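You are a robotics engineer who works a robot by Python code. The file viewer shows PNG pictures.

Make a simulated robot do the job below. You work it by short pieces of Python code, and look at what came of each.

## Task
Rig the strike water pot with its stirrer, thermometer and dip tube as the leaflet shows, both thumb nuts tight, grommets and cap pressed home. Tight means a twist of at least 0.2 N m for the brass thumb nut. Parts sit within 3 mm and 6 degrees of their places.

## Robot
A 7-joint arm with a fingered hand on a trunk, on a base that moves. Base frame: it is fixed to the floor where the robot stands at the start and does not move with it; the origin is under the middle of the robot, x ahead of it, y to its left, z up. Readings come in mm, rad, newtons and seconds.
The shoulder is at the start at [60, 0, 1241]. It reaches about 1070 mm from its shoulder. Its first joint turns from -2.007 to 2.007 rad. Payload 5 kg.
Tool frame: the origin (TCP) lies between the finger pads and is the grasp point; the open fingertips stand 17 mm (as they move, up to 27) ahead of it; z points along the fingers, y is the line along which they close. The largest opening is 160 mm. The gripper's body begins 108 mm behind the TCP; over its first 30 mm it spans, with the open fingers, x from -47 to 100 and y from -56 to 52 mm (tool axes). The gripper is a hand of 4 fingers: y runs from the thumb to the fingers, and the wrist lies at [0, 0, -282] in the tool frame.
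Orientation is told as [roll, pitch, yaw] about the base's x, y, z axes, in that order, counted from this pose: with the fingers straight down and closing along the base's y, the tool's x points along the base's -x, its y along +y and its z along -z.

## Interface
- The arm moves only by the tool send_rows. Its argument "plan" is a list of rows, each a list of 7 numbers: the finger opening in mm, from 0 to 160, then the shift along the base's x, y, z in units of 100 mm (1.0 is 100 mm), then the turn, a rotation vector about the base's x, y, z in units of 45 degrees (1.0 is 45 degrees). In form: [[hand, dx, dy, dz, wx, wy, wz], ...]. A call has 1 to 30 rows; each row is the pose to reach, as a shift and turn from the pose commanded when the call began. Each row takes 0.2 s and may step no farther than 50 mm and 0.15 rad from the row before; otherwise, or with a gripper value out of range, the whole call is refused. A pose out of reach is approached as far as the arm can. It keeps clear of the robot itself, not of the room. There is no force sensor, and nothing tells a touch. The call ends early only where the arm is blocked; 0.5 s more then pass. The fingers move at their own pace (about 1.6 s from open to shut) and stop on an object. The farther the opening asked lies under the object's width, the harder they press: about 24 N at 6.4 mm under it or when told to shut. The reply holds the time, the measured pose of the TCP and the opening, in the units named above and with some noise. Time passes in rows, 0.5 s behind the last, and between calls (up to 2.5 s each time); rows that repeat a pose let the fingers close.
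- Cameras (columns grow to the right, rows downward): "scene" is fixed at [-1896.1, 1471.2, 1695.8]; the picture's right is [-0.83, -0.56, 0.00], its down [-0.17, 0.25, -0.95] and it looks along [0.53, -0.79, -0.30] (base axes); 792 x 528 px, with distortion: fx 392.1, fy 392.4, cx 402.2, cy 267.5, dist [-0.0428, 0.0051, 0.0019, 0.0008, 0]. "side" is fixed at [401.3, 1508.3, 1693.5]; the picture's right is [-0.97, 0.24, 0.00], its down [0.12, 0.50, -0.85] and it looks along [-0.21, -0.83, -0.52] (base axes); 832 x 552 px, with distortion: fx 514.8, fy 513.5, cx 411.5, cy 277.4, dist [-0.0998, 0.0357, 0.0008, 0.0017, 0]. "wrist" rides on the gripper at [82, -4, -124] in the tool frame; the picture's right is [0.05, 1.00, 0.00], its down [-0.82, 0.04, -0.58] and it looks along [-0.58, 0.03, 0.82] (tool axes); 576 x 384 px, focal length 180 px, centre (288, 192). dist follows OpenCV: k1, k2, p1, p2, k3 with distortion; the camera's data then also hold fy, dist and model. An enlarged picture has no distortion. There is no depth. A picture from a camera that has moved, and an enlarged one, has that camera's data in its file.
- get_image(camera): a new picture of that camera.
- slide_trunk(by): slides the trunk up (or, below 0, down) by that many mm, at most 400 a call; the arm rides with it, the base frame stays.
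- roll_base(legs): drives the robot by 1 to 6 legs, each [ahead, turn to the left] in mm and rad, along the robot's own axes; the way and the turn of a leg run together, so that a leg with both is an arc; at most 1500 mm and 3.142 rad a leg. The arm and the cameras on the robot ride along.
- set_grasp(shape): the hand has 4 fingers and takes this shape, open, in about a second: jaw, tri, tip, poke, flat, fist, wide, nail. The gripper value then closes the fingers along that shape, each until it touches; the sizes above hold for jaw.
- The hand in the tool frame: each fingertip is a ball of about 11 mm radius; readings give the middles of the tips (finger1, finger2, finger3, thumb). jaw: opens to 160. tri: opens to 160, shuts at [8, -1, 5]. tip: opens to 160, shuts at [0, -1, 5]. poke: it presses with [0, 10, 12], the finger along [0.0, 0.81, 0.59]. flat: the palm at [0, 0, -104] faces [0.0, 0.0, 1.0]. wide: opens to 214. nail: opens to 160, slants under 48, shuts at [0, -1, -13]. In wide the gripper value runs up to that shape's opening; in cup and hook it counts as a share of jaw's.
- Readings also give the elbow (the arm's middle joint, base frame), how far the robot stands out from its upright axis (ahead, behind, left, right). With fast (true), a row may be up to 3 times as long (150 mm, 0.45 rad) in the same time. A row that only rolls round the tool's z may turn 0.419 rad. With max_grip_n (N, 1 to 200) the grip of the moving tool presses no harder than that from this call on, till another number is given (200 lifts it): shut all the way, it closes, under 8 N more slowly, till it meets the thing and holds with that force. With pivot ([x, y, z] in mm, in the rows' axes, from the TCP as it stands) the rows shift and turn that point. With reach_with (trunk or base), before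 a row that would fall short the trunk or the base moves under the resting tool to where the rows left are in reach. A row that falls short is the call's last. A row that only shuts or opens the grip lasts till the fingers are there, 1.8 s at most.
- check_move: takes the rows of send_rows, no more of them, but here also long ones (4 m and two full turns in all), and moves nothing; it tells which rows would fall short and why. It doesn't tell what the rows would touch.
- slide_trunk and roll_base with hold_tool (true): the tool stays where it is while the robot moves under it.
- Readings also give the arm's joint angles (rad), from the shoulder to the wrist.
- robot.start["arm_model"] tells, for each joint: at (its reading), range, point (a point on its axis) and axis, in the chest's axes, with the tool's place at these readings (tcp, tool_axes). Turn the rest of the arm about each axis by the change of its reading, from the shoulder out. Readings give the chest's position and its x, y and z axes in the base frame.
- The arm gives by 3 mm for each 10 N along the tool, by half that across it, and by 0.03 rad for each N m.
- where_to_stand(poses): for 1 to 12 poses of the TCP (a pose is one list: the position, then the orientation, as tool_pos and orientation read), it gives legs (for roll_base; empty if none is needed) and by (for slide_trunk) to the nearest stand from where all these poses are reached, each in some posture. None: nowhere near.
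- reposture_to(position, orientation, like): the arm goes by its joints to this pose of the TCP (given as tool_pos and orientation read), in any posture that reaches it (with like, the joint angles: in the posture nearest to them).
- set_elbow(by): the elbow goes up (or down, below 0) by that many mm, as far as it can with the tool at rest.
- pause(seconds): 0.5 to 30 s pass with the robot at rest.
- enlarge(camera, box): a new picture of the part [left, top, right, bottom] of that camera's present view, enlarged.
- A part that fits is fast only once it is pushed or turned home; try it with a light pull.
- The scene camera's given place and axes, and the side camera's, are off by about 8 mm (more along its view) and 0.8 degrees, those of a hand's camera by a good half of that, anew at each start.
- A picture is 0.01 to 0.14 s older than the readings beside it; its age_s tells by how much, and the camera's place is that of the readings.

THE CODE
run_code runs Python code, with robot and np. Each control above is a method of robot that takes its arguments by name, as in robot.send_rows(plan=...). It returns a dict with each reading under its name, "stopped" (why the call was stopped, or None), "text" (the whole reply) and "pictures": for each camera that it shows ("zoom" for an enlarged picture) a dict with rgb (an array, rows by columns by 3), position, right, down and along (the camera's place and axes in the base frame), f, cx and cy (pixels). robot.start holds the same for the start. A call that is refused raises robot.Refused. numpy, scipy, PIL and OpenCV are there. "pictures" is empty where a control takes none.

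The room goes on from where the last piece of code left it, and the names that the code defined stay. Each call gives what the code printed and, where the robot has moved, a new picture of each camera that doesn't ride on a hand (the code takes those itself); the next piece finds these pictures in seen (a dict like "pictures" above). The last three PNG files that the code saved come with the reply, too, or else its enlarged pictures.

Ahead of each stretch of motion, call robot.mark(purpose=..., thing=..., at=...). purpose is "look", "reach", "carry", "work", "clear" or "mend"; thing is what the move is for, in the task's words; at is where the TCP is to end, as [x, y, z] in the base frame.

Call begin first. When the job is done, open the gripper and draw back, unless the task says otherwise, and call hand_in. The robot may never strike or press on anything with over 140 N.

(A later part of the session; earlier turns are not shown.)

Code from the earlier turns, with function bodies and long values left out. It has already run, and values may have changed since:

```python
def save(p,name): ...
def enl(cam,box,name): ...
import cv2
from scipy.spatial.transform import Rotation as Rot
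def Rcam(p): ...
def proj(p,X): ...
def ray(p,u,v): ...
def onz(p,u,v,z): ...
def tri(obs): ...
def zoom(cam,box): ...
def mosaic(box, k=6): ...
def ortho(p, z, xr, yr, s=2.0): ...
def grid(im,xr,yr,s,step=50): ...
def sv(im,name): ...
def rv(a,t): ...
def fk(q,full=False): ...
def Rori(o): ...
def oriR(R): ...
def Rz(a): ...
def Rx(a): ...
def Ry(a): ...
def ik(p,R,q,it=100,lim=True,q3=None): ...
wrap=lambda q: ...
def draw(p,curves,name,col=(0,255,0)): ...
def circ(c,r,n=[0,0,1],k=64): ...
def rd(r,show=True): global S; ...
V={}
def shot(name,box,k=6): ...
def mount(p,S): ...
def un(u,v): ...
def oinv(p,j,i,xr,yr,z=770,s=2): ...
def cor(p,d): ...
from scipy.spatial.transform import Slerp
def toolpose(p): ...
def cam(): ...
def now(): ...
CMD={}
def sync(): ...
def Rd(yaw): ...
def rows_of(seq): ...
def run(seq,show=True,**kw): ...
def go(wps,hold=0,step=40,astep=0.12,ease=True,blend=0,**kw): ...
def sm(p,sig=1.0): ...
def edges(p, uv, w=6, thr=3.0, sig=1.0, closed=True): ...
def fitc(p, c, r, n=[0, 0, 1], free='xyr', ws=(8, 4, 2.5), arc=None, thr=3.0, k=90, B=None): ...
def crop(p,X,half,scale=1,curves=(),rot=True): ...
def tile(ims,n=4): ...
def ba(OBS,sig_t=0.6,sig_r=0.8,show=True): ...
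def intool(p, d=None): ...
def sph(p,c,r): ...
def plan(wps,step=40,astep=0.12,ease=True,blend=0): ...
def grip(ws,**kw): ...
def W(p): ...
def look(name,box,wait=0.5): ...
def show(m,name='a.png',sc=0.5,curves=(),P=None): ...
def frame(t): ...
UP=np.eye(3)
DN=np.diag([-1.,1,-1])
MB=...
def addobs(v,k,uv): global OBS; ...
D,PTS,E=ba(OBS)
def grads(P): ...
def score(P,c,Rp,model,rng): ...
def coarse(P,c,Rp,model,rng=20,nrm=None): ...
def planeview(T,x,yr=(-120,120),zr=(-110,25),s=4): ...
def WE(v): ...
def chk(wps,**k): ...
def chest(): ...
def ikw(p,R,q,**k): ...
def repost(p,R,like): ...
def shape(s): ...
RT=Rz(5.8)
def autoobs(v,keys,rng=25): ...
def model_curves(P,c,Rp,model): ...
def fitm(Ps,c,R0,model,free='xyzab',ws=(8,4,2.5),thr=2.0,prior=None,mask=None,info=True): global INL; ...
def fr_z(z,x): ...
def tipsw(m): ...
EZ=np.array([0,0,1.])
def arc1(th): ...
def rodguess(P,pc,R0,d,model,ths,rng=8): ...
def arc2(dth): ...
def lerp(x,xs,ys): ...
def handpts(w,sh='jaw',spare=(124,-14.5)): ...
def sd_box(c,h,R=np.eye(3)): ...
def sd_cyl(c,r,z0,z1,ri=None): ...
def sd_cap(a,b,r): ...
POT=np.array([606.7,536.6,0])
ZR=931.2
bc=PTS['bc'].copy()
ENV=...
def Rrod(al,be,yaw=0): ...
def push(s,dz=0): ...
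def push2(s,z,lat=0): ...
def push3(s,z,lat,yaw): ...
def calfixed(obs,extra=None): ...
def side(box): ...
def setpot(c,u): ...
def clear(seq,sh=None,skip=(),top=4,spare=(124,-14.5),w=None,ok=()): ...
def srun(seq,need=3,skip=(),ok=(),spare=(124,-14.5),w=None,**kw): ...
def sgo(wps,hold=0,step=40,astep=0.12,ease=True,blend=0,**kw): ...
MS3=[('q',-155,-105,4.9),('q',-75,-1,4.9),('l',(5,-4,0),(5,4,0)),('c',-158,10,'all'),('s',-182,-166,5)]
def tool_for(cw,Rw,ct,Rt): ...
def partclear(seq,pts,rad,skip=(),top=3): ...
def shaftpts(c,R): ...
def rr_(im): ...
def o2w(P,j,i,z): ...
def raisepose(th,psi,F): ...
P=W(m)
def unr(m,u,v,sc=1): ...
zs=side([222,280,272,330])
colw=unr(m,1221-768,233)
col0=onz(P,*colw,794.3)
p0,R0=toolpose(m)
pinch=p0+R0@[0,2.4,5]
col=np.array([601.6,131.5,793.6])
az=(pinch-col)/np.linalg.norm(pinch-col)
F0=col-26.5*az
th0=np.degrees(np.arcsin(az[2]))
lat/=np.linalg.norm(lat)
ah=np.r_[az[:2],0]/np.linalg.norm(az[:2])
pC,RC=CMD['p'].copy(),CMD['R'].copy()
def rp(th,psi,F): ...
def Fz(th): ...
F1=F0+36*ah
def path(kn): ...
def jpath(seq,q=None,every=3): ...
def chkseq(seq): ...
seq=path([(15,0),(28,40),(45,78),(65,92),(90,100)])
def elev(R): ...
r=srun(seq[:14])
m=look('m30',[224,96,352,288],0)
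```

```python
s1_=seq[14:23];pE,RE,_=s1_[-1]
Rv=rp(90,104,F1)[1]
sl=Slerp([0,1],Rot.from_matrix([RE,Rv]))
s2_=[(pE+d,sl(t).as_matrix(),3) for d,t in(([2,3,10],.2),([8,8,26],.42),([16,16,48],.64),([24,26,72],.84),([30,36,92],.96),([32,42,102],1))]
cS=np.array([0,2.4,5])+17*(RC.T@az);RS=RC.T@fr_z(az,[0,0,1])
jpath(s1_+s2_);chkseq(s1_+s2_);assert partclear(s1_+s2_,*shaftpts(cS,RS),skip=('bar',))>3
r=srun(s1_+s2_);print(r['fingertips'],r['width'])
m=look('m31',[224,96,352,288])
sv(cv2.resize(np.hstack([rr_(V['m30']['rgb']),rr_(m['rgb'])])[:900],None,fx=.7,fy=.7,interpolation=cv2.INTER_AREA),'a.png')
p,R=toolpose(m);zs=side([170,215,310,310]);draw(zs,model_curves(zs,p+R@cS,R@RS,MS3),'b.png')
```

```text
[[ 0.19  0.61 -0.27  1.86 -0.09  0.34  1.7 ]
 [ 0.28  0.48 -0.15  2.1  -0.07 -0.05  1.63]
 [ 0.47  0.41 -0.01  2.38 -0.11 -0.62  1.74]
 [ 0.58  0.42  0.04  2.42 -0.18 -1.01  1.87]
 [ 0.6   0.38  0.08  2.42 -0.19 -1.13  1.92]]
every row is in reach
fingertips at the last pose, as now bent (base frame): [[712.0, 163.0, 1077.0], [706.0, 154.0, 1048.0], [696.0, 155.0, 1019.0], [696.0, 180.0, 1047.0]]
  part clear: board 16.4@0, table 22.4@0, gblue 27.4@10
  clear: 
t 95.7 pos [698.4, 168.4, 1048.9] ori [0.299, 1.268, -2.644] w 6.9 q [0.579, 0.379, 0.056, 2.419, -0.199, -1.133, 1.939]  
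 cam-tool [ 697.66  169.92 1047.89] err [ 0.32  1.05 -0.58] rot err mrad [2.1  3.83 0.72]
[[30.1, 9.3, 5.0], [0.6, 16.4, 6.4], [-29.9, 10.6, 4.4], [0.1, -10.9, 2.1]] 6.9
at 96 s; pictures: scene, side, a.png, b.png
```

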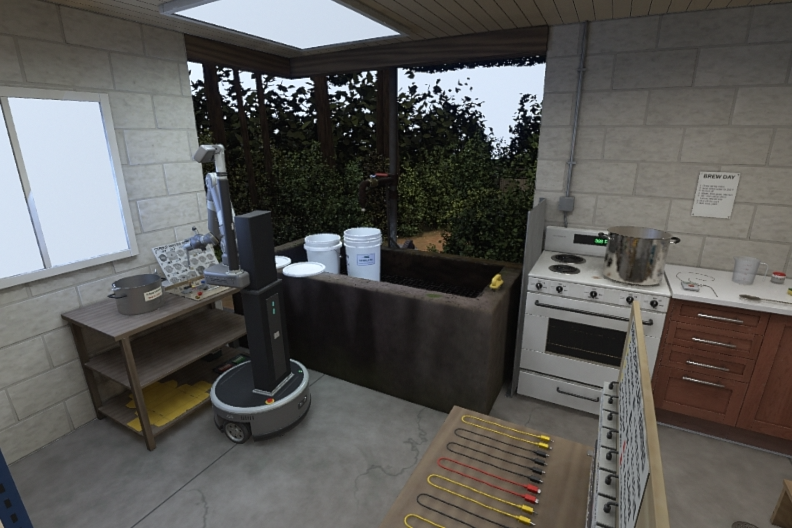

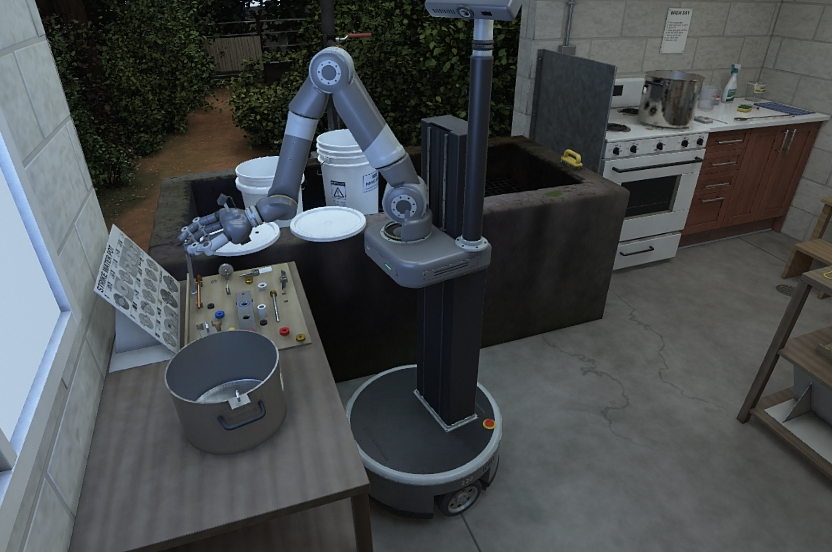

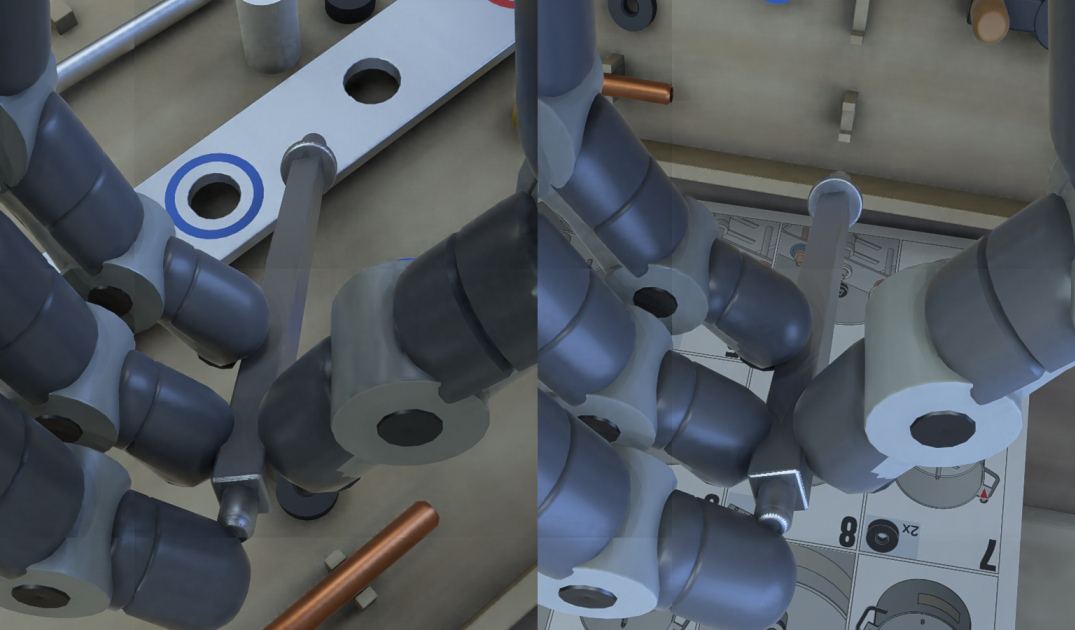

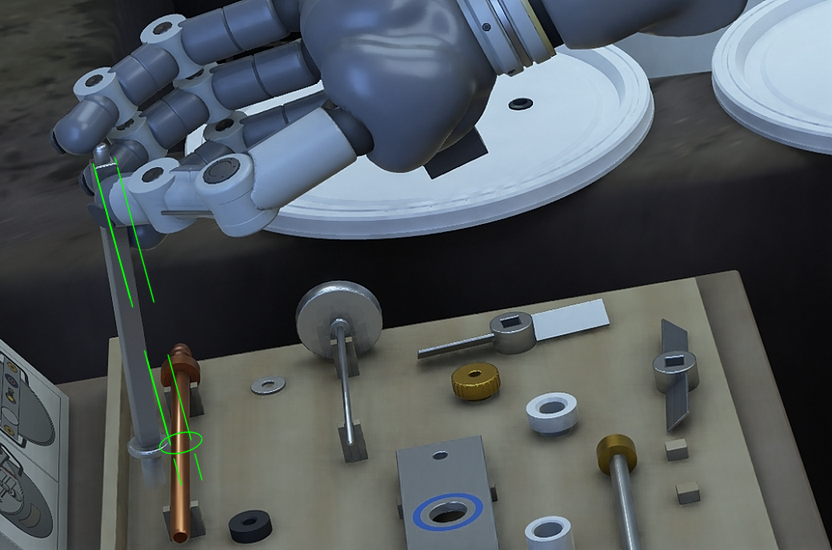

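```python
P=W(m)
colw,e=tri([(P,*unr(m,424.5,291)),(zs,146.5,449.5)]);print(colw,e)
topw,e=tri([(P,*unr(m,339,749)),(zs,101.5,146.5)]);print(topw,e,np.linalg.norm(topw-colw))
x,fr,_=fitc(P,colw,9,n=topw-colw,free='xyr',ws=(5,3,2));print(x,fr)
axw=(topw-colw)/np.linalg.norm(topw-colw);print(axw)
colT=(colw-p)@R;axT=R.T@axw;print(colT,axT)
def plumb(axT,azim):
    # tool orientation that puts axT upright, the fingers pointing to azim
    A=fr_z(axT,[0,0,1]);B=fr_z([0,0,1],[np.cos(np.radians(azim)),np.sin(np.radians(azim)),0]);return B@A.T
Rv=plumb(axT,22)
def tcp_for(tipw,Rv): return np.array(tipw,float)-Rv@(colT-28*axT)
wp=[(tcp_for([715,230,985],Rv),Rv,None),(tcp_for([675,440,990],Rv),None,None),(tcp_for([POT[0],POT[1],985],Rv),None,None),(tcp_for([POT[0],POT[1],880],Rv),None,None)]
seq=plan(wp,step=30,blend=35);jpath(seq,every=5);chkseq(seq[:30]);print(len(seq))
cS=colT+158*axT;RS=fr_z(axT,[0,0,1]);partclear(seq,*shaftpts(cS,RS));clear(seq)
clear([(tcp_for([POT[0],POT[1],804.6-25],Rv),Rv,8)]);print(tcp_for([POT[0],POT[1],804.6-25],Rv))
```

```text
[718.66 165.46 901.83] [np.float64(1.231530237990175), np.float64(1.231530237990055)]
[ 701.77  169.04 1072.32] [np.float64(0.7059991255638663), np.float64(0.7059991255639514)] 171.3557016380768
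[718.44 165.52 901.83   9.62] 0.4444444444444444
[-0.1   0.02  0.99]
[-134.15   -4.42   60.57] [ 0.93  0.05 -0.37]
[[ 0.58  0.35  0.06  2.41 -0.24 -1.08  1.96]
 [ 0.54  0.08  0.14  2.3  -0.75 -0.68  2.32]
 [ 0.29  0.04  0.3   2.34 -0.08 -0.5   1.79]
 [ 0.02  0.06  0.44  2.34  0.78 -0.6   1.21]
 [-0.03  0.34  0.47  2.39  0.8  -0.99  1.4 ]]
every row is in reach
fingertips at the last pose, as now bent (base frame): [[620.0, 545.0, 1081.0], [613.0, 534.0, 1054.0], [600.0, 534.0, 1026.0], [599.0, 557.0, 1054.0]]
21
  part clear: studR 36.3@11, pot 55.9@11, tabR 56.3@10
  clear: 
  clear: box-pot 21.7@0, f3-pot 22.5@0, body-pot 26.2@0, th-pot 43.7@0
[601.82 546.59 954.71]
at 96 s; pictures: scene, side
```

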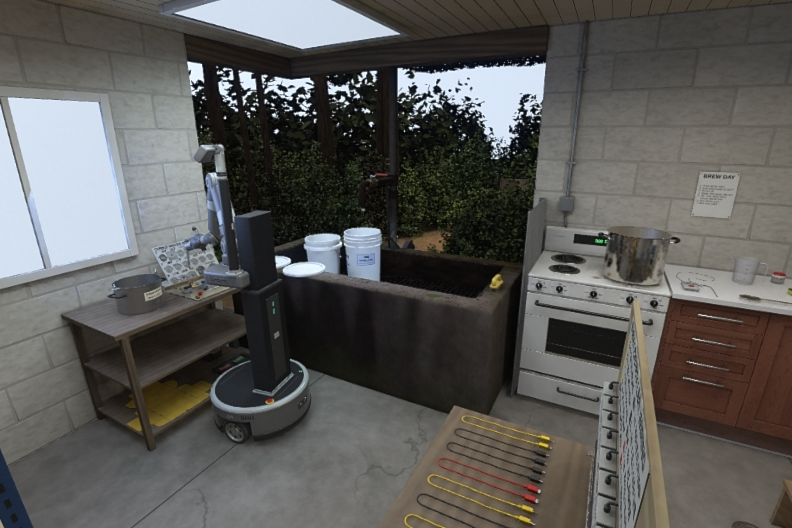

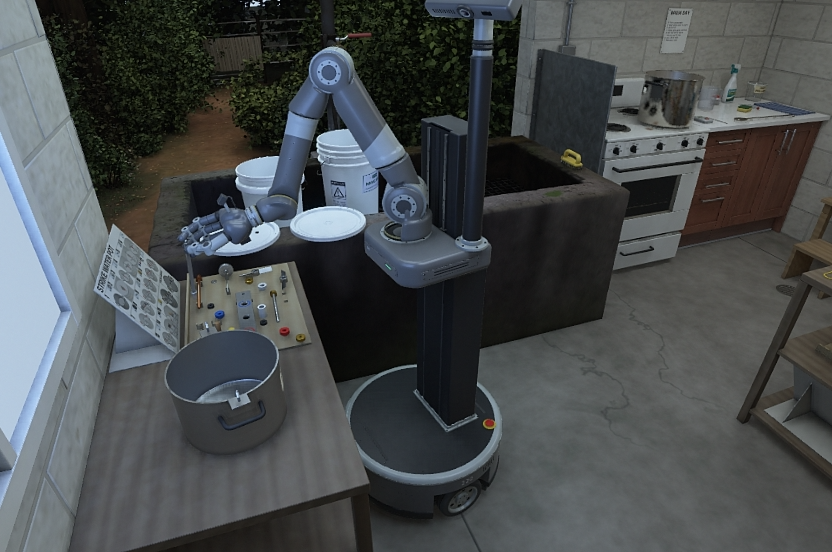

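```python
r=srun(seq);print(r['fingertips'],r['width'])
m=look('m32',[128,128,448,352]);P=W(m);p,R=toolpose(m)
cB=coarse(P,POT+[0,0,804.6],UP,MB,25);cB,_=fitm(P,cB,UP,MB[:2],free='xy',ws=(4,2))
zs=side([165,265,305,405])
show(m,sc=0.55,P=P,curves=model_curves(P,cB,UP,MB[:2])+[circ(p+R@colT,9.6,R@axT)])
draw(zs,[circ(p+R@colT,9.6,R@axT),p+R@(colT+171*axT),circ(POT+[0,0,ZR],123.6)],'b.png')
```

```text
clear: 
t 100.9 pos [600.5, 546.9, 1056.5] ori [0.122, 1.188, -2.624] w 6.3 q [-0.054, 0.332, 0.44, 2.389, 0.794, -0.981, 1.41]  
 cam-tool [ 601.67  547.14 1056.25] err [-0.14  0.55  1.14] rot err mrad [ 0.59 -1.06  1.4 ]
[[30.2, 8.6, 5.0], [0.6, 16.4, 6.4], [-29.9, 10.6, 4.4], [0.1, -10.9, 2.1]] 6.3
  fit [605.62 548.04 804.6 ] axis [0.0, 0.0, 1.0]   inl 0.74 rms 0.22
at 101 s; pictures: scene, side, a.png, b.png
```

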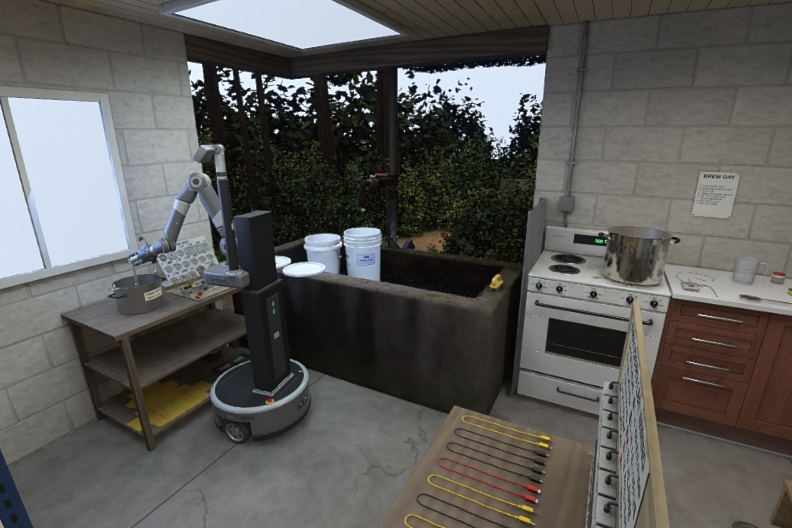

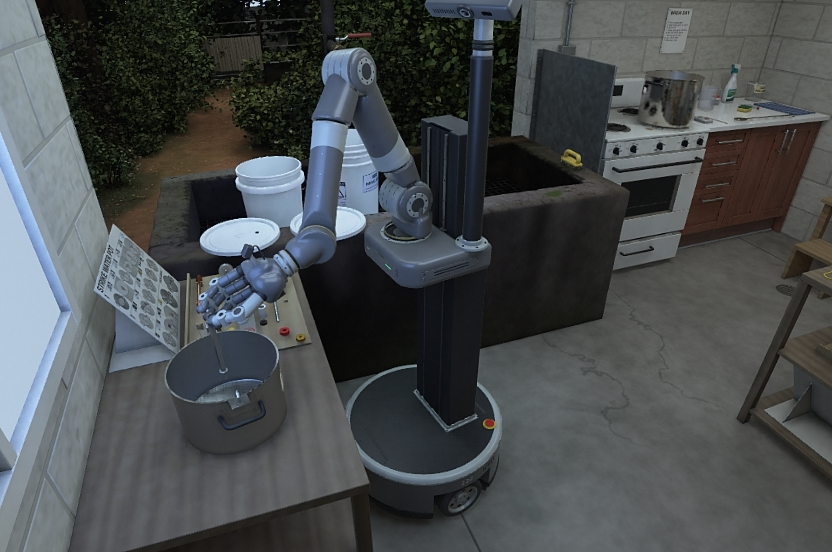

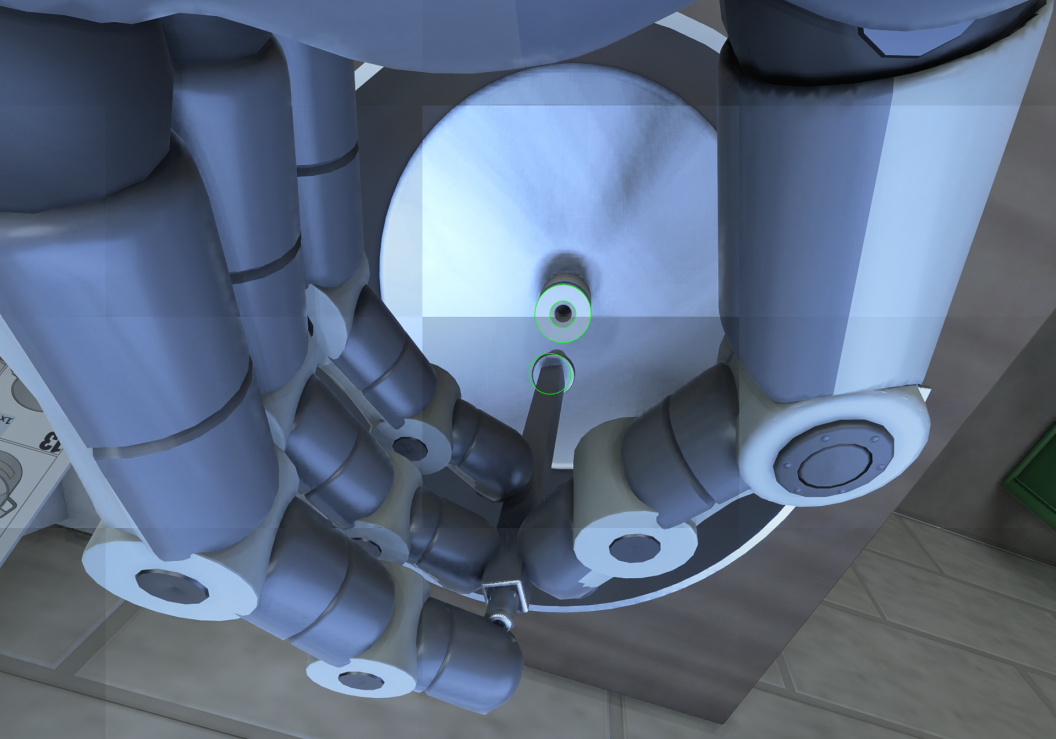

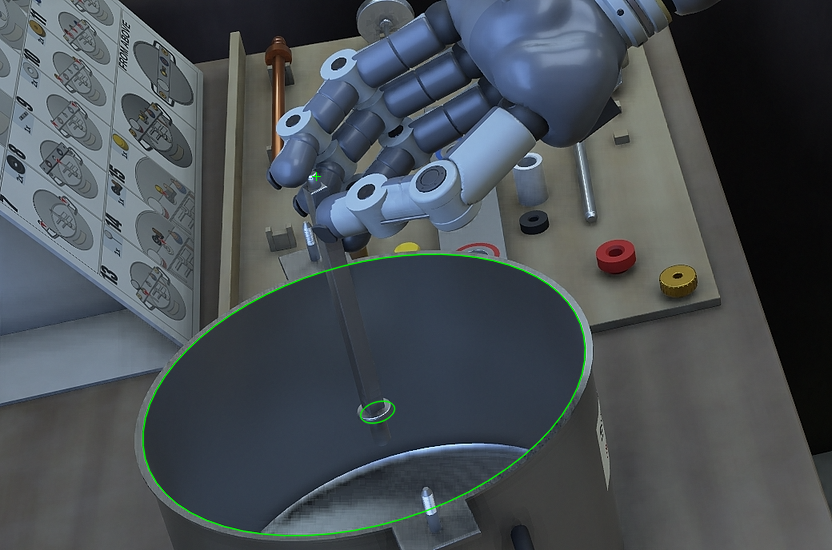

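```python
def shaft_in_hand(m,colT,axT):
    T=intool(m);Rr=fr_z(axT,[0,0,1]);M=[('c',0,9.9,(-110,110))]
    c=coarse(T,colT,Rr,M,12);c,_=fitm(T,c,Rr,M,free='xyz',ws=(3,2),prior=[1,1,1,1,1,1],info=False)
    d=ray(T,*proj(T,c));top=np.array([9.3+6.8,2.9,-1.3])   # axis at the square's top end, in the hand
    o=T['position'];b=(o-TOPT)@d;t=-b+np.sqrt(b*b-((o-TOPT)@(o-TOPT)-158**2));c=o+t*d
    return c,(TOPT-c)/158
T=intool(V['m31']);print('top tip in tool',(topw-toolpose(V['m31'])[0])@toolpose(V['m31'])[1])
# square's top face: the fingers fix its depth
TOPT=colT+158*axT;print(TOPT,proj(intool(m),TOPT));T=intool(m)
u=unr(m,505,600,.55);d=ray(T,*u);TOPT=T['position']+d*((TOPT-T['position'])@d);print(TOPT)
colT,axT=shaft_in_hand(m,colT,axT);print(colT,axT,'axis world',R@axT)
Rv=plumb(axT,22);tipw=p+R@(colT-28*axT);print('tip',tipw)
r=sgo([(tcp_for([cB[0],cB[1],813],Rv),Rv,None)],step=18)
m=look('m33',[240,192,336,320]);P=W(m);p,R=toolpose(m)
colT,axT=shaft_in_hand(m,colT,axT);print(colT,axT,'axis world',R@axT);tipw=p+R@(colT-28*axT)
cB2=coarse(P,cB,UP,MB[:1],15);cB2,_=fitm(P,cB2,UP,MB[:1],free='xy',ws=(4,2));print('tip',tipw,'bearing',cB2)
sv(crop(P,cB2,100,4,[circ(cB2,17),circ(cB2,7.85),circ(p+R@colT,9.9,R@axT),circ(tipw+[0,0,1.5],5)]),'a.png')
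```

```text
top tip in tool [24.66  3.44 -3.32]
[12.28  2.83  1.66] [993.94 273.95]
[14.85  3.63  2.97]
[-132.23   -5.74   59.92] [ 0.93  0.06 -0.36] axis world [ 0.02 -0.01  1.  ]
tip [607.45 549.2  882.6 ]
  clear: 
t 103.1 pos [596.9, 546.6, 987.8] ori [0.163, 1.196, -2.581] w 6.4 q [-0.087, 0.545, 0.412, 2.391, 0.789, -1.239, 1.536]  
 cam-tool [596.96 549.09 986.67] err [-0.06  1.63  0.64] rot err mrad [0.24 2.78 1.9 ]
[-132.23   -4.99   60.02] [ 0.93  0.05 -0.36] axis world [0. 0. 1.]
  fit [605.65 549.21 804.6 ] axis [0.0, 0.0, 1.0]   inl 0.60 rms 0.24
tip [605.61 548.68 813.44] bearing [605.65 549.21 804.6 ]
at 104 s; pictures: scene, side, a.png
```

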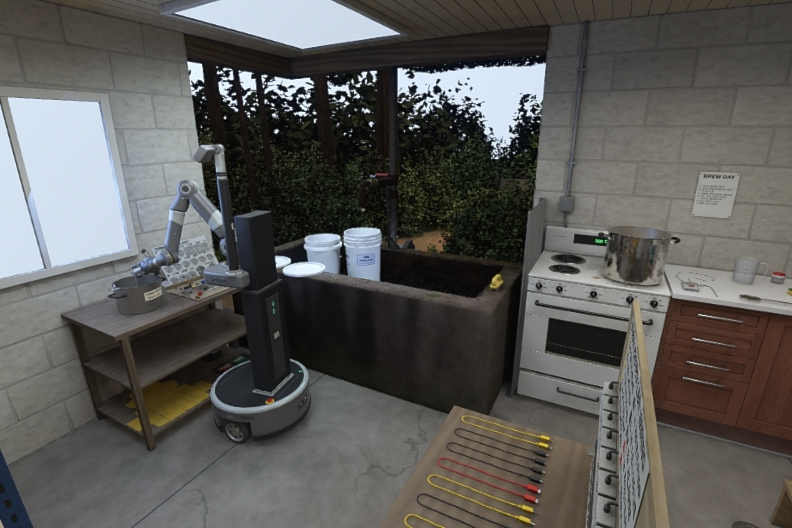

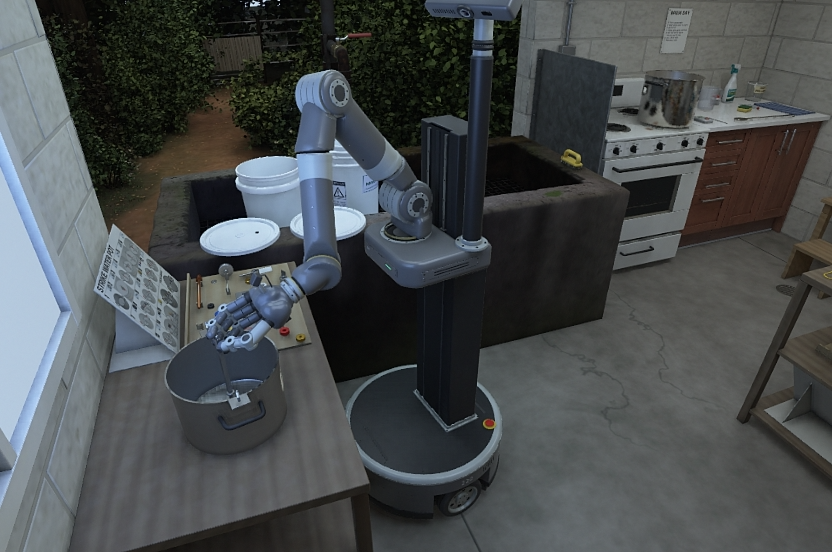

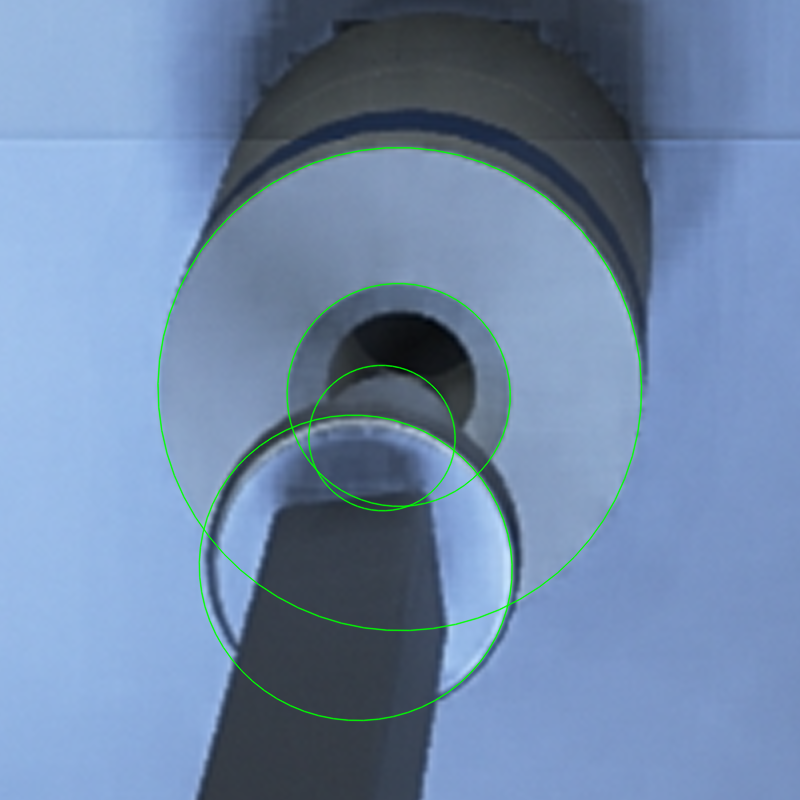

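```python
pi=CMD['p']+np.r_[(cB2-tipw)[:2]*0.6,0]
r=sgo([(pi-[0,0,8],None,None),(pi-[0,0,22],None,None)],step=4,ease=False)
m=look('m34',[240,192,336,320],0);P=W(m);p,R=toolpose(m);c1,a1=shaft_in_hand(m,colT,axT);print(c1,p+R@c1)
if np.linalg.norm(c1-colT)<2.5:
    r=sgo([(pi-[0,0,34],None,None)],step=4,ease=False)
    m=look('m35',[240,192,336,320],0);P=W(m);p,R=toolpose(m);c1,a1=shaft_in_hand(m,colT,axT);print(c1,p+R@c1,S['fingertips'])
sv(crop(P,cB2,110,3,[circ(cB2,17),circ(cB2+[0,0,3],9.9)]),'a.png')
```

```text
clear: f3-pot 29.3@5, box-pot 30.0@5, body-pot 34.4@5, th-pot 46.4@5
t 105.2 pos [596.8, 548.2, 964.3] ori [0.162, 1.195, -2.582] w 6.4 q [-0.098, 0.618, 0.4, 2.379, 0.789, -1.309, 1.569]  
 cam-tool [597.34 550.44 962.11] err [ 0.3   2.66 -1.92] rot err mrad [-1.83  2.92  1.82]
[-132.25   -5.28   59.93] [605.7  550.35 817.05]
  clear: f3-pot 18.2@2, box-pot 21.7@2, body-pot 22.9@2, th-pot 37.6@2
t 106.3 pos [596.5, 547.6, 954.1] ori [0.172, 1.199, -2.571] w 6.3 q [-0.103, 0.651, 0.393, 2.372, 0.791, -1.347, 1.587]  
 cam-tool [595.37 551.04 954.57] err [-1.67  3.26  2.54] rot err mrad [-0.97 -3.59  4.17]
[-132.22   -5.14   60.03] [604.82 551.02 809.58] [[30.2, 8.6, 5.0], [0.6, 16.4, 6.4], [-29.9, 10.6, 4.4], [0.1, -10.9, 2.1]]
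at 106 s; pictures: scene, side, a.png
```

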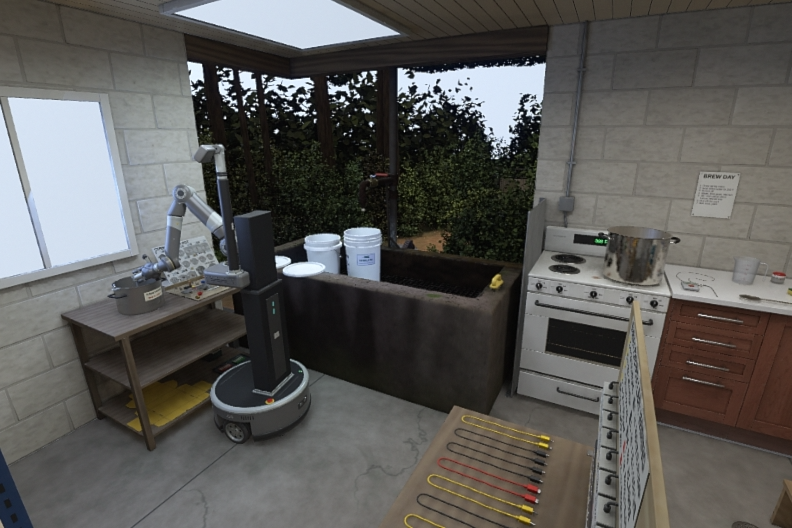

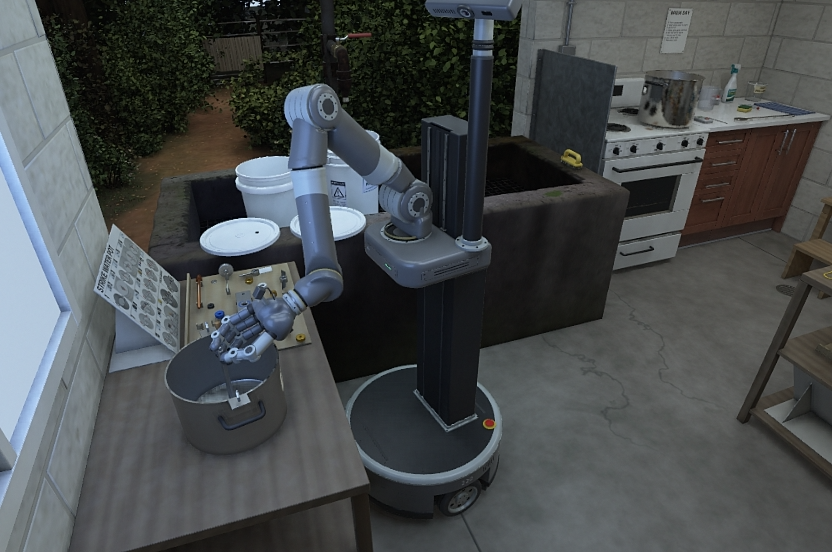

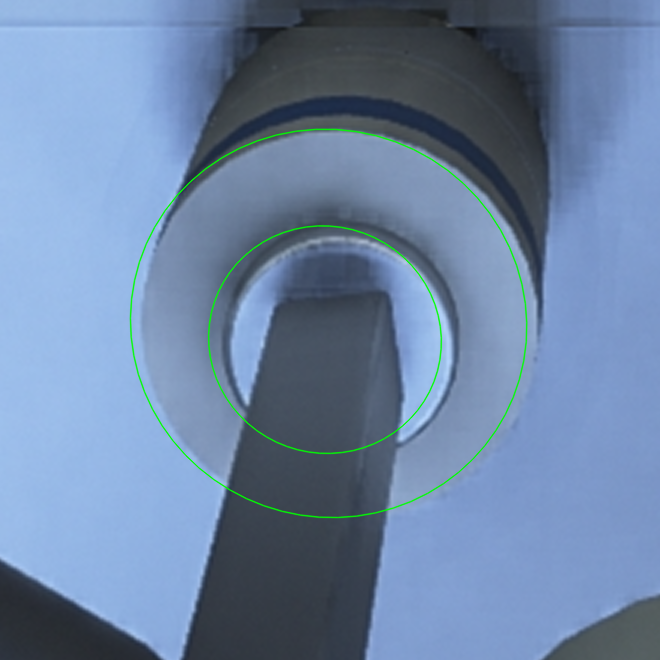

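```python
robot.mark(purpose='clear',thing='stirrer shaft',at=[600,520,1060])
pr=CMD['p']+[0,0,1.5]
r=run([(pr,CMD['R'],14),(pr,CMD['R'],24),(pr,CMD['R'],44)],show=False)
ENV['shaft']=sd_cyl(POT,7,800,977);ENV.pop('bearing',None)
Rm=Rz(25)@Ry(-40)@Rd(180)
wp=[(pr+[-6,-2,45],None,50),(np.array([605,535,1045.]),Rm,50),(np.array([612,528,1050.]),Rd(212),50)]
seq=plan(wp,step=25,blend=10);jpath(seq);chkseq(seq)
r=srun(seq,need=2)
m=look('m36',[160,32,416,256]);P=W(m)
sv(np.hstack([cv2.resize(crop(P,POT+[0,0,900],400,1),(700,700)),crop(P,POT+[0,0,967],70,5)]),'a.png')
```

```text
[[-0.09  0.55  0.41  2.4   0.8  -1.26  1.55]
 [-0.05  0.29  0.39  2.3   0.87 -0.53  1.09]
 [ 0.09  0.27  0.48  2.04  2.58 -0.4  -0.75]
 [ 0.2   0.46  0.64  1.71  3.   -0.99 -0.96]
 [ 0.15  0.62  0.63  1.43  3.17 -1.43 -0.91]]
every row is in reach
fingertips at the last pose, as now bent (base frame): [[654.0, 517.0, 1044.0], [629.0, 501.0, 1044.0], [603.0, 485.0, 1044.0], [594.0, 557.0, 1046.0]]
  clear: f2-shaft 12.7@0, f1-shaft 15.6@0, f3-shaft 17.9@0, th-shaft 24.5@0
t 112.2 pos [612.5, 527.8, 1051.0] ori [0.003, 0.002, -2.579] w 49.4 q [0.408, 0.836, 1.148, 1.44, 2.857, -1.618, -0.599]  
 cam-tool [ 611.92  528.31 1050.82] err [-0.08  0.31  0.82] rot err mrad [-2.11 -2.62  3.95]
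at 113 s; pictures: scene, side, a.png
```

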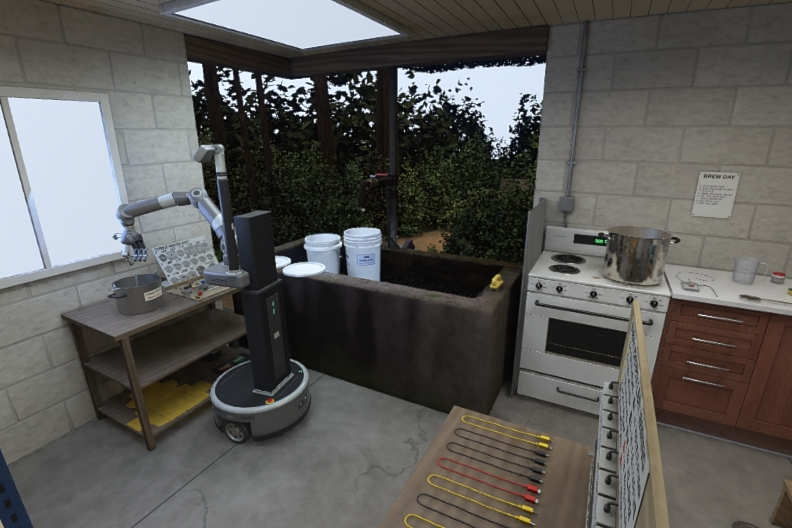

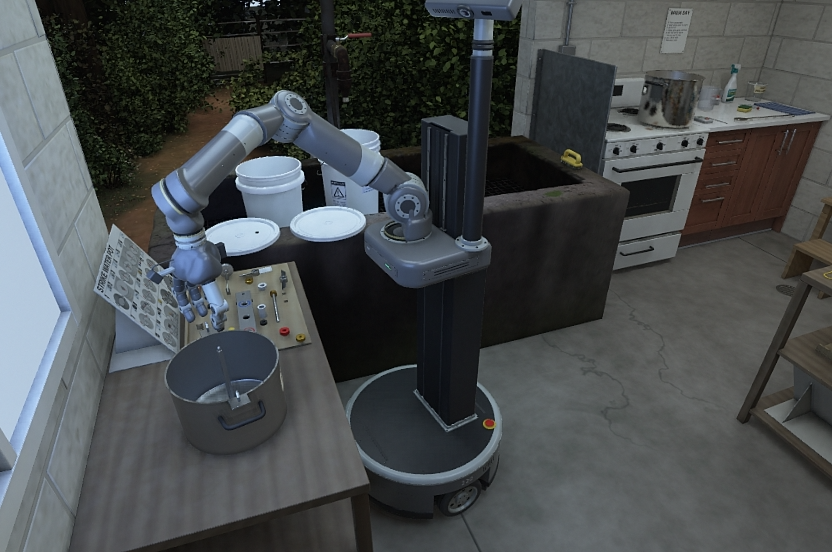

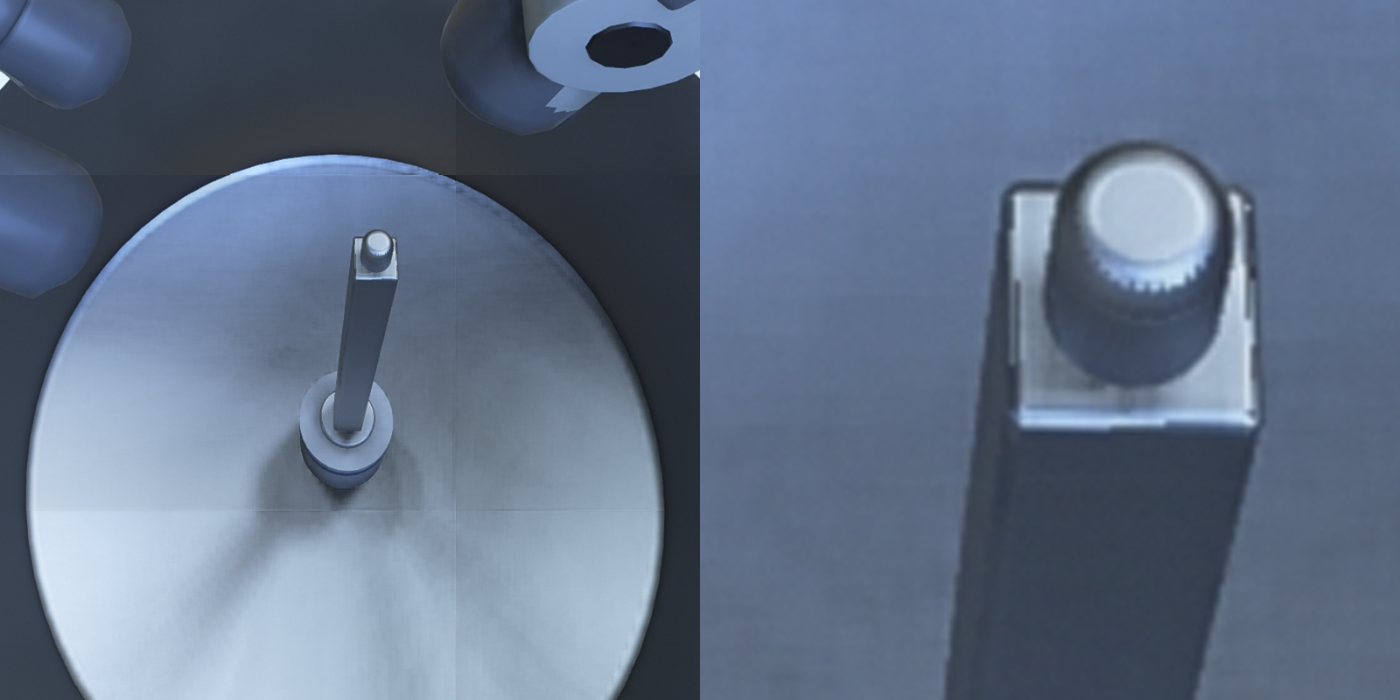

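```python
ZS=965.6
def sq(h,z=0,f=.8): return [('l',(s*h,-h*f,z),(s*h,h*f,z)) for s in(1,-1)]+[('l',(-h*f,s*h,z),(h*f,s*h,z)) for s in(1,-1)]
P=W(V['m36'])
cB,_=fitm(P,coarse(P,POT+[0,0,804.6],UP,MB[:1],25),UP,MB[:1],free='xy',ws=(4,2))
cc=proj(P,POT+[0,0,967]);l,t=int(cc[0]-70),int(cc[1]-70)
def uc(u,v): return np.array([l+140-(u+.5)/5,t+140-(v+.5)/5])
cor4=np.array([onz(P,*uc(u-700,v),ZS) for u,v in((1003,184),(1253,186),(1263,431),(1015,430))]);print(cor4,np.linalg.norm(cor4-np.roll(cor4,1,0),axis=1))
ST=cor4.mean(0);e=np.roll(cor4,-1,0)-cor4;print(ST,np.degrees(np.arctan2(e[:,1],e[:,0]))%90)
print('tip top',onz(P,*uc(1148-700,207),ZS+10))
zs=side([190,305,270,400]);draw(zs,[ST,ST+[0,0,10],circ(POT+[0,0,ZR],123.6)],'a.png')
print('tri',tri([(P,*uc(1148-700,207)),(zs,*proj(zs,ST+[0,0,10]))]))
def jsim(qb,n=25):
    qa=np.array(S['joint angles']);c,A=chest();seq=[]
    for t in np.linspace(0,1,n):
        p,R=fk(qa+(qb-qa)*t);seq.append((c+A@p,A@R,CMD['w']))
    print('  zmin',min(s[0][2] for s in seq).round(),'xmax',max(s[0][0] for s in seq).round());return clear(seq)
pA=PTS['padA'].copy();print(pA)
qb,e=ikw([pA[0],pA[1],900],Rd(270),[0.9,0.6,0,2,-0.2,0.6,-0.84],q3=0.1);print(qb,e);jsim(qb)
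```

```text
fit [606.04 548.4  804.6 ] axis [0.0, 0.0, 1.0]   inl 0.76 rms 0.20
[[603.28 541.75 965.6 ]
 [597.71 550.01 965.6 ]
 [606.02 555.46 965.6 ]
 [611.44 547.5  965.6 ]] [9.99 9.96 9.94 9.62]
[604.61 548.68 965.6 ] [33.97 33.23 34.26 35.19]
tip top [604.49 548.54 975.6 ]
tri (array([604.56, 548.58, 975.58]), [np.float64(0.08770669286815594), np.float64(0.08770669286808687)])
[467.34 -57.4  783.84]
[ 0.98  0.43  0.1   2.09 -0.26  0.73 -0.74] 0
  zmin 900.0 xmax 870.0
  clear:
at 113 s; pictures: a.png
```

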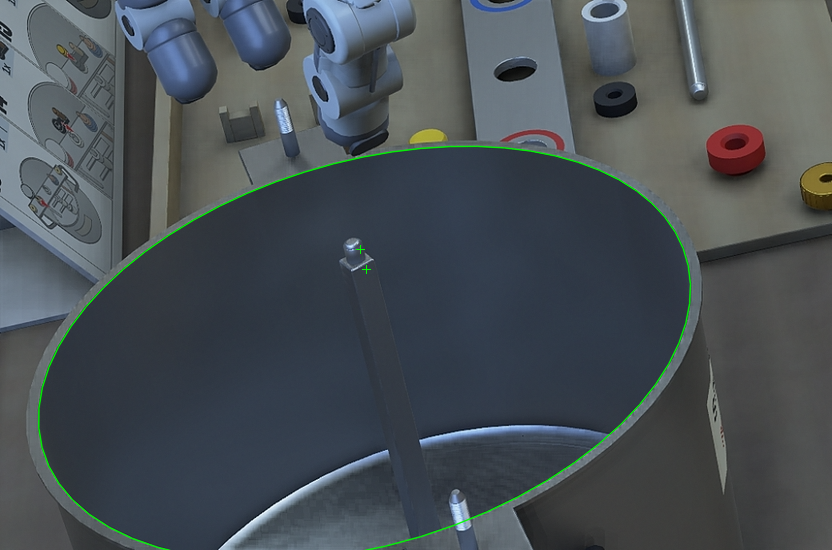

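```python
ENV['wall']=sd_box(bc+RT@[620,0,1000],[30,1500,1000],RT)
robot.mark(purpose='reach',thing='first paddle',at=[467,-57,785])
r=repost([pA[0],pA[1],880],Rd(270),qb)
m=look('m37',[224,64,352,256]);P=W(m)
sv(grid(ortho(P,783.8,(430,510),(-130,20),7),(430,510),(-130,20),7,20),'a.png')
```

```text
t 118.7 pos [465.8, -57.9, 880.4] ori [0.003, -0.001, -1.571] w 49.7 q [0.956, 0.464, 0.075, 2.1, -0.23, 0.668, -0.737]  
 err [-1.16  0.75 -0.97] [-0.33 -0.82 -1.43]
at 119 s; pictures: scene, side, a.png
```

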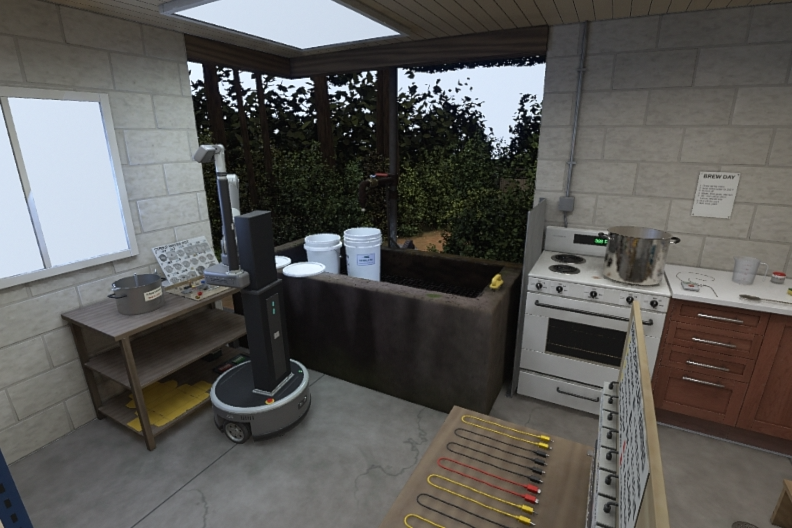

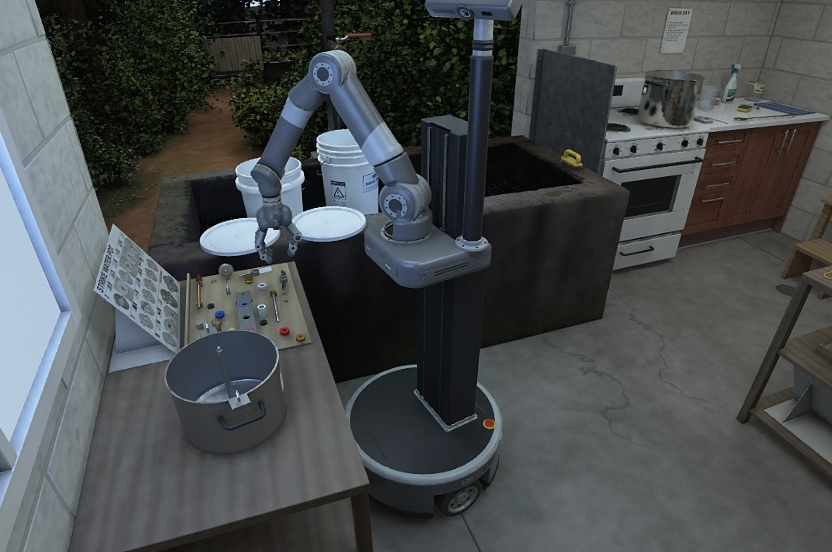

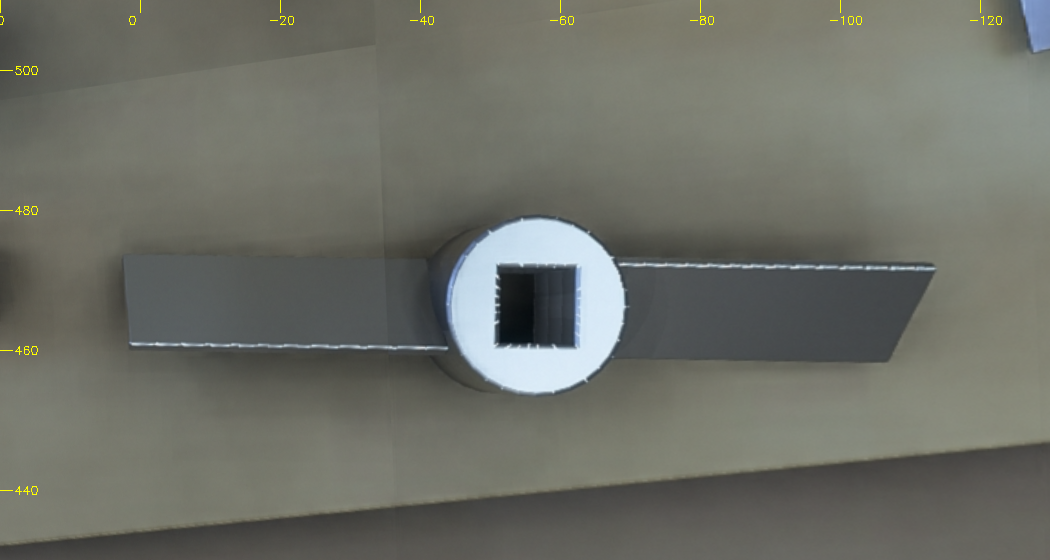

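```python
MPAD=[('c',0,12.65,'all')]+sq(5.9)+[('l',(16,-5.9,-1),(56,-5.9,-1)),('l',(-56,5.9,-1),(-16,5.9,-1))]
def Rup(yaw): return Rz(yaw)
c,Rp=fitm(P,[466.4,-56.8,783.9],Rz(89.3),[('c',0,12.65,'all')]+sq(5.9),free='xyc',ws=(4,2))
print(np.degrees(np.arctan2(Rp[1,0],Rp[0,0])))
def pose_err(): p,R=now();return p-CMD['p']
def descend(c,z,R,w,M,Rp,box=[240,160,336,224],need=-1.5,skip=(),ok=(),name='g'):
    r=sgo([([c[0],c[1],z+22],R,w),([c[0],c[1],z],R,w)],step=[25,7],need=need,skip=skip,ok=ok)
    m=look(name,box,0);p,Rt=toolpose(m);T=intool(m)
    ct=coarse(T,(c-p)@Rt,Rt.T@Rp,M,22);ct,_=fitm(T,ct,Rt.T@Rp,M,free='xyz',ws=(4,2));print('  tips',S['fingertips'])
    return m,ct
m,ct=descend(c,785.6,Rd(269.3),40,MPAD[:5],Rp,box=[240,128,336,256],skip=('padA','bladeA'))
show(m,sc=0.8,P=intool(m),curves=[circ(ct,12.65)])
```

```text
fit [466.45 -56.55 783.9 ] axis [0.0, 0.0, 1.0] xaxis [0.058, 0.998, 0.0] inl 0.41 rms 0.39
86.68282981389805
  clear: f3-board 0.0@7, f2-board 0.0@7, f1-board 0.0@7, th-board 2.4@7
t 121.1 pos [466.7, -57.6, 785.1] ori [0.002, -0.001, -1.579] w 37.9 q [0.935, 0.675, 0.051, 2.084, -0.19, 0.442, -0.649]  
 cam-tool [467.3  -56.06 785.36] err [ 0.85  0.49 -0.24] rot err mrad [ 0.58 -3.57  3.09]
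  fit [0.46 0.3  1.5 ] axis [0.001, 0.004, -1.0]   inl 0.28 rms 0.37
  tips [[30.4, 30.1, 6.9], [-0.2, 30.1, 6.5], [-29.1, 30.4, 7.5], [0.2, -31.9, 3.9]]
at 121 s; pictures: scene, side, a.png
```

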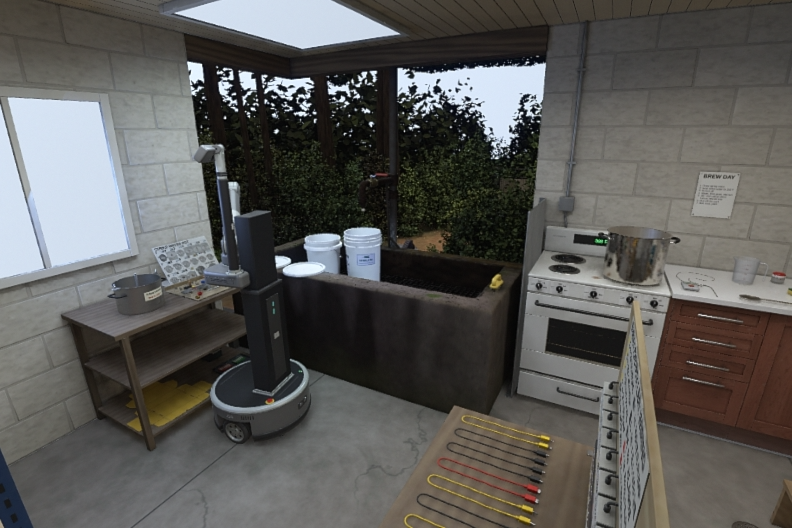

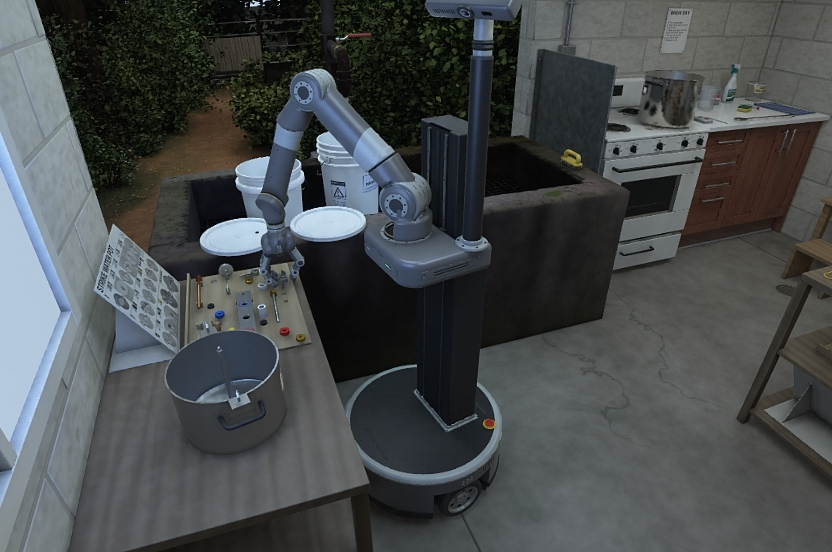

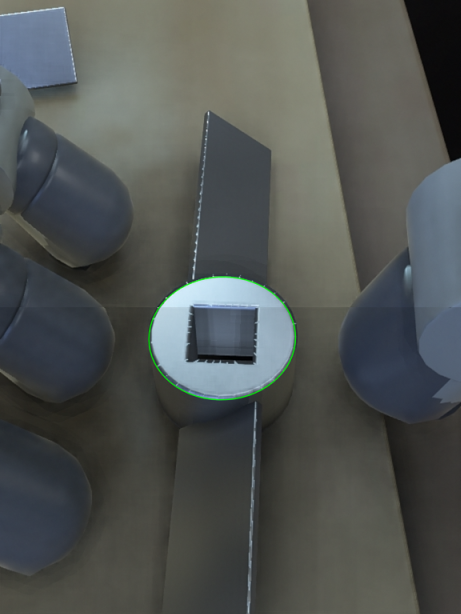

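```python
r=grip([32,28,21,21],show=False);print(r['fingertips'],r['width'])
robot.mark(purpose='carry',thing='first paddle',at=[605,548,882])
r=sgo([(CMD['p']+[0,0,35],None,None)],step=10,need=-2,skip=('padA','bladeA'));print(r['fingertips'])
m=look('p1',[240,96,336,256],0);T=intool(m)
def padfit(m,c,Rp):
    T=intool(m);M=[('c',0,12.65,'all'),('c',-15.3,12.65,(-70,-40)),('c',-15.3,12.65,(40,70))]
    c=coarse(T,c,Rp,M[:1],25);c,Rp=fitm(T,c,Rp,M[:1]+sq(5.9),free='xyzab',ws=(4,2.5,2),prior=[2,2,2,2,2,2]);return c,Rp
ct,Rt=padfit(m,ct,DN)
show(m,sc=1,P=T,curves=model_curves(T,ct,Rt@Rz(180),MPAD+[('c',-15.3,12.65,'near')]))
```

```text
[[30.1, 17.7, 5.2], [-0.5, 25.2, 5.1], [-30.9, 19.3, 5.2], [0.0, -20.1, 2.4]] 21.7
  clear: f3-board 4.5@0, f2-board 4.5@0, f1-board 4.5@0, th-board 5.5@0
t 124.7 pos [464.5, -57.6, 820.9] ori [0.0, -0.001, -1.581] w 20.0 q [0.941, 0.593, 0.056, 2.101, -0.202, 0.52, -0.677]  
 cam-tool [465.31 -55.54 820.93] err [-1.14  1.02  0.33] rot err mrad [0.79 1.19 1.9 ]
[[29.9, 19.4, 6.2], [-0.4, 22.9, 6.0], [-29.2, 20.1, 6.6], [0.5, -20.5, 3.4]]
fit lost
at 125 s; pictures: scene, side, a.png
```

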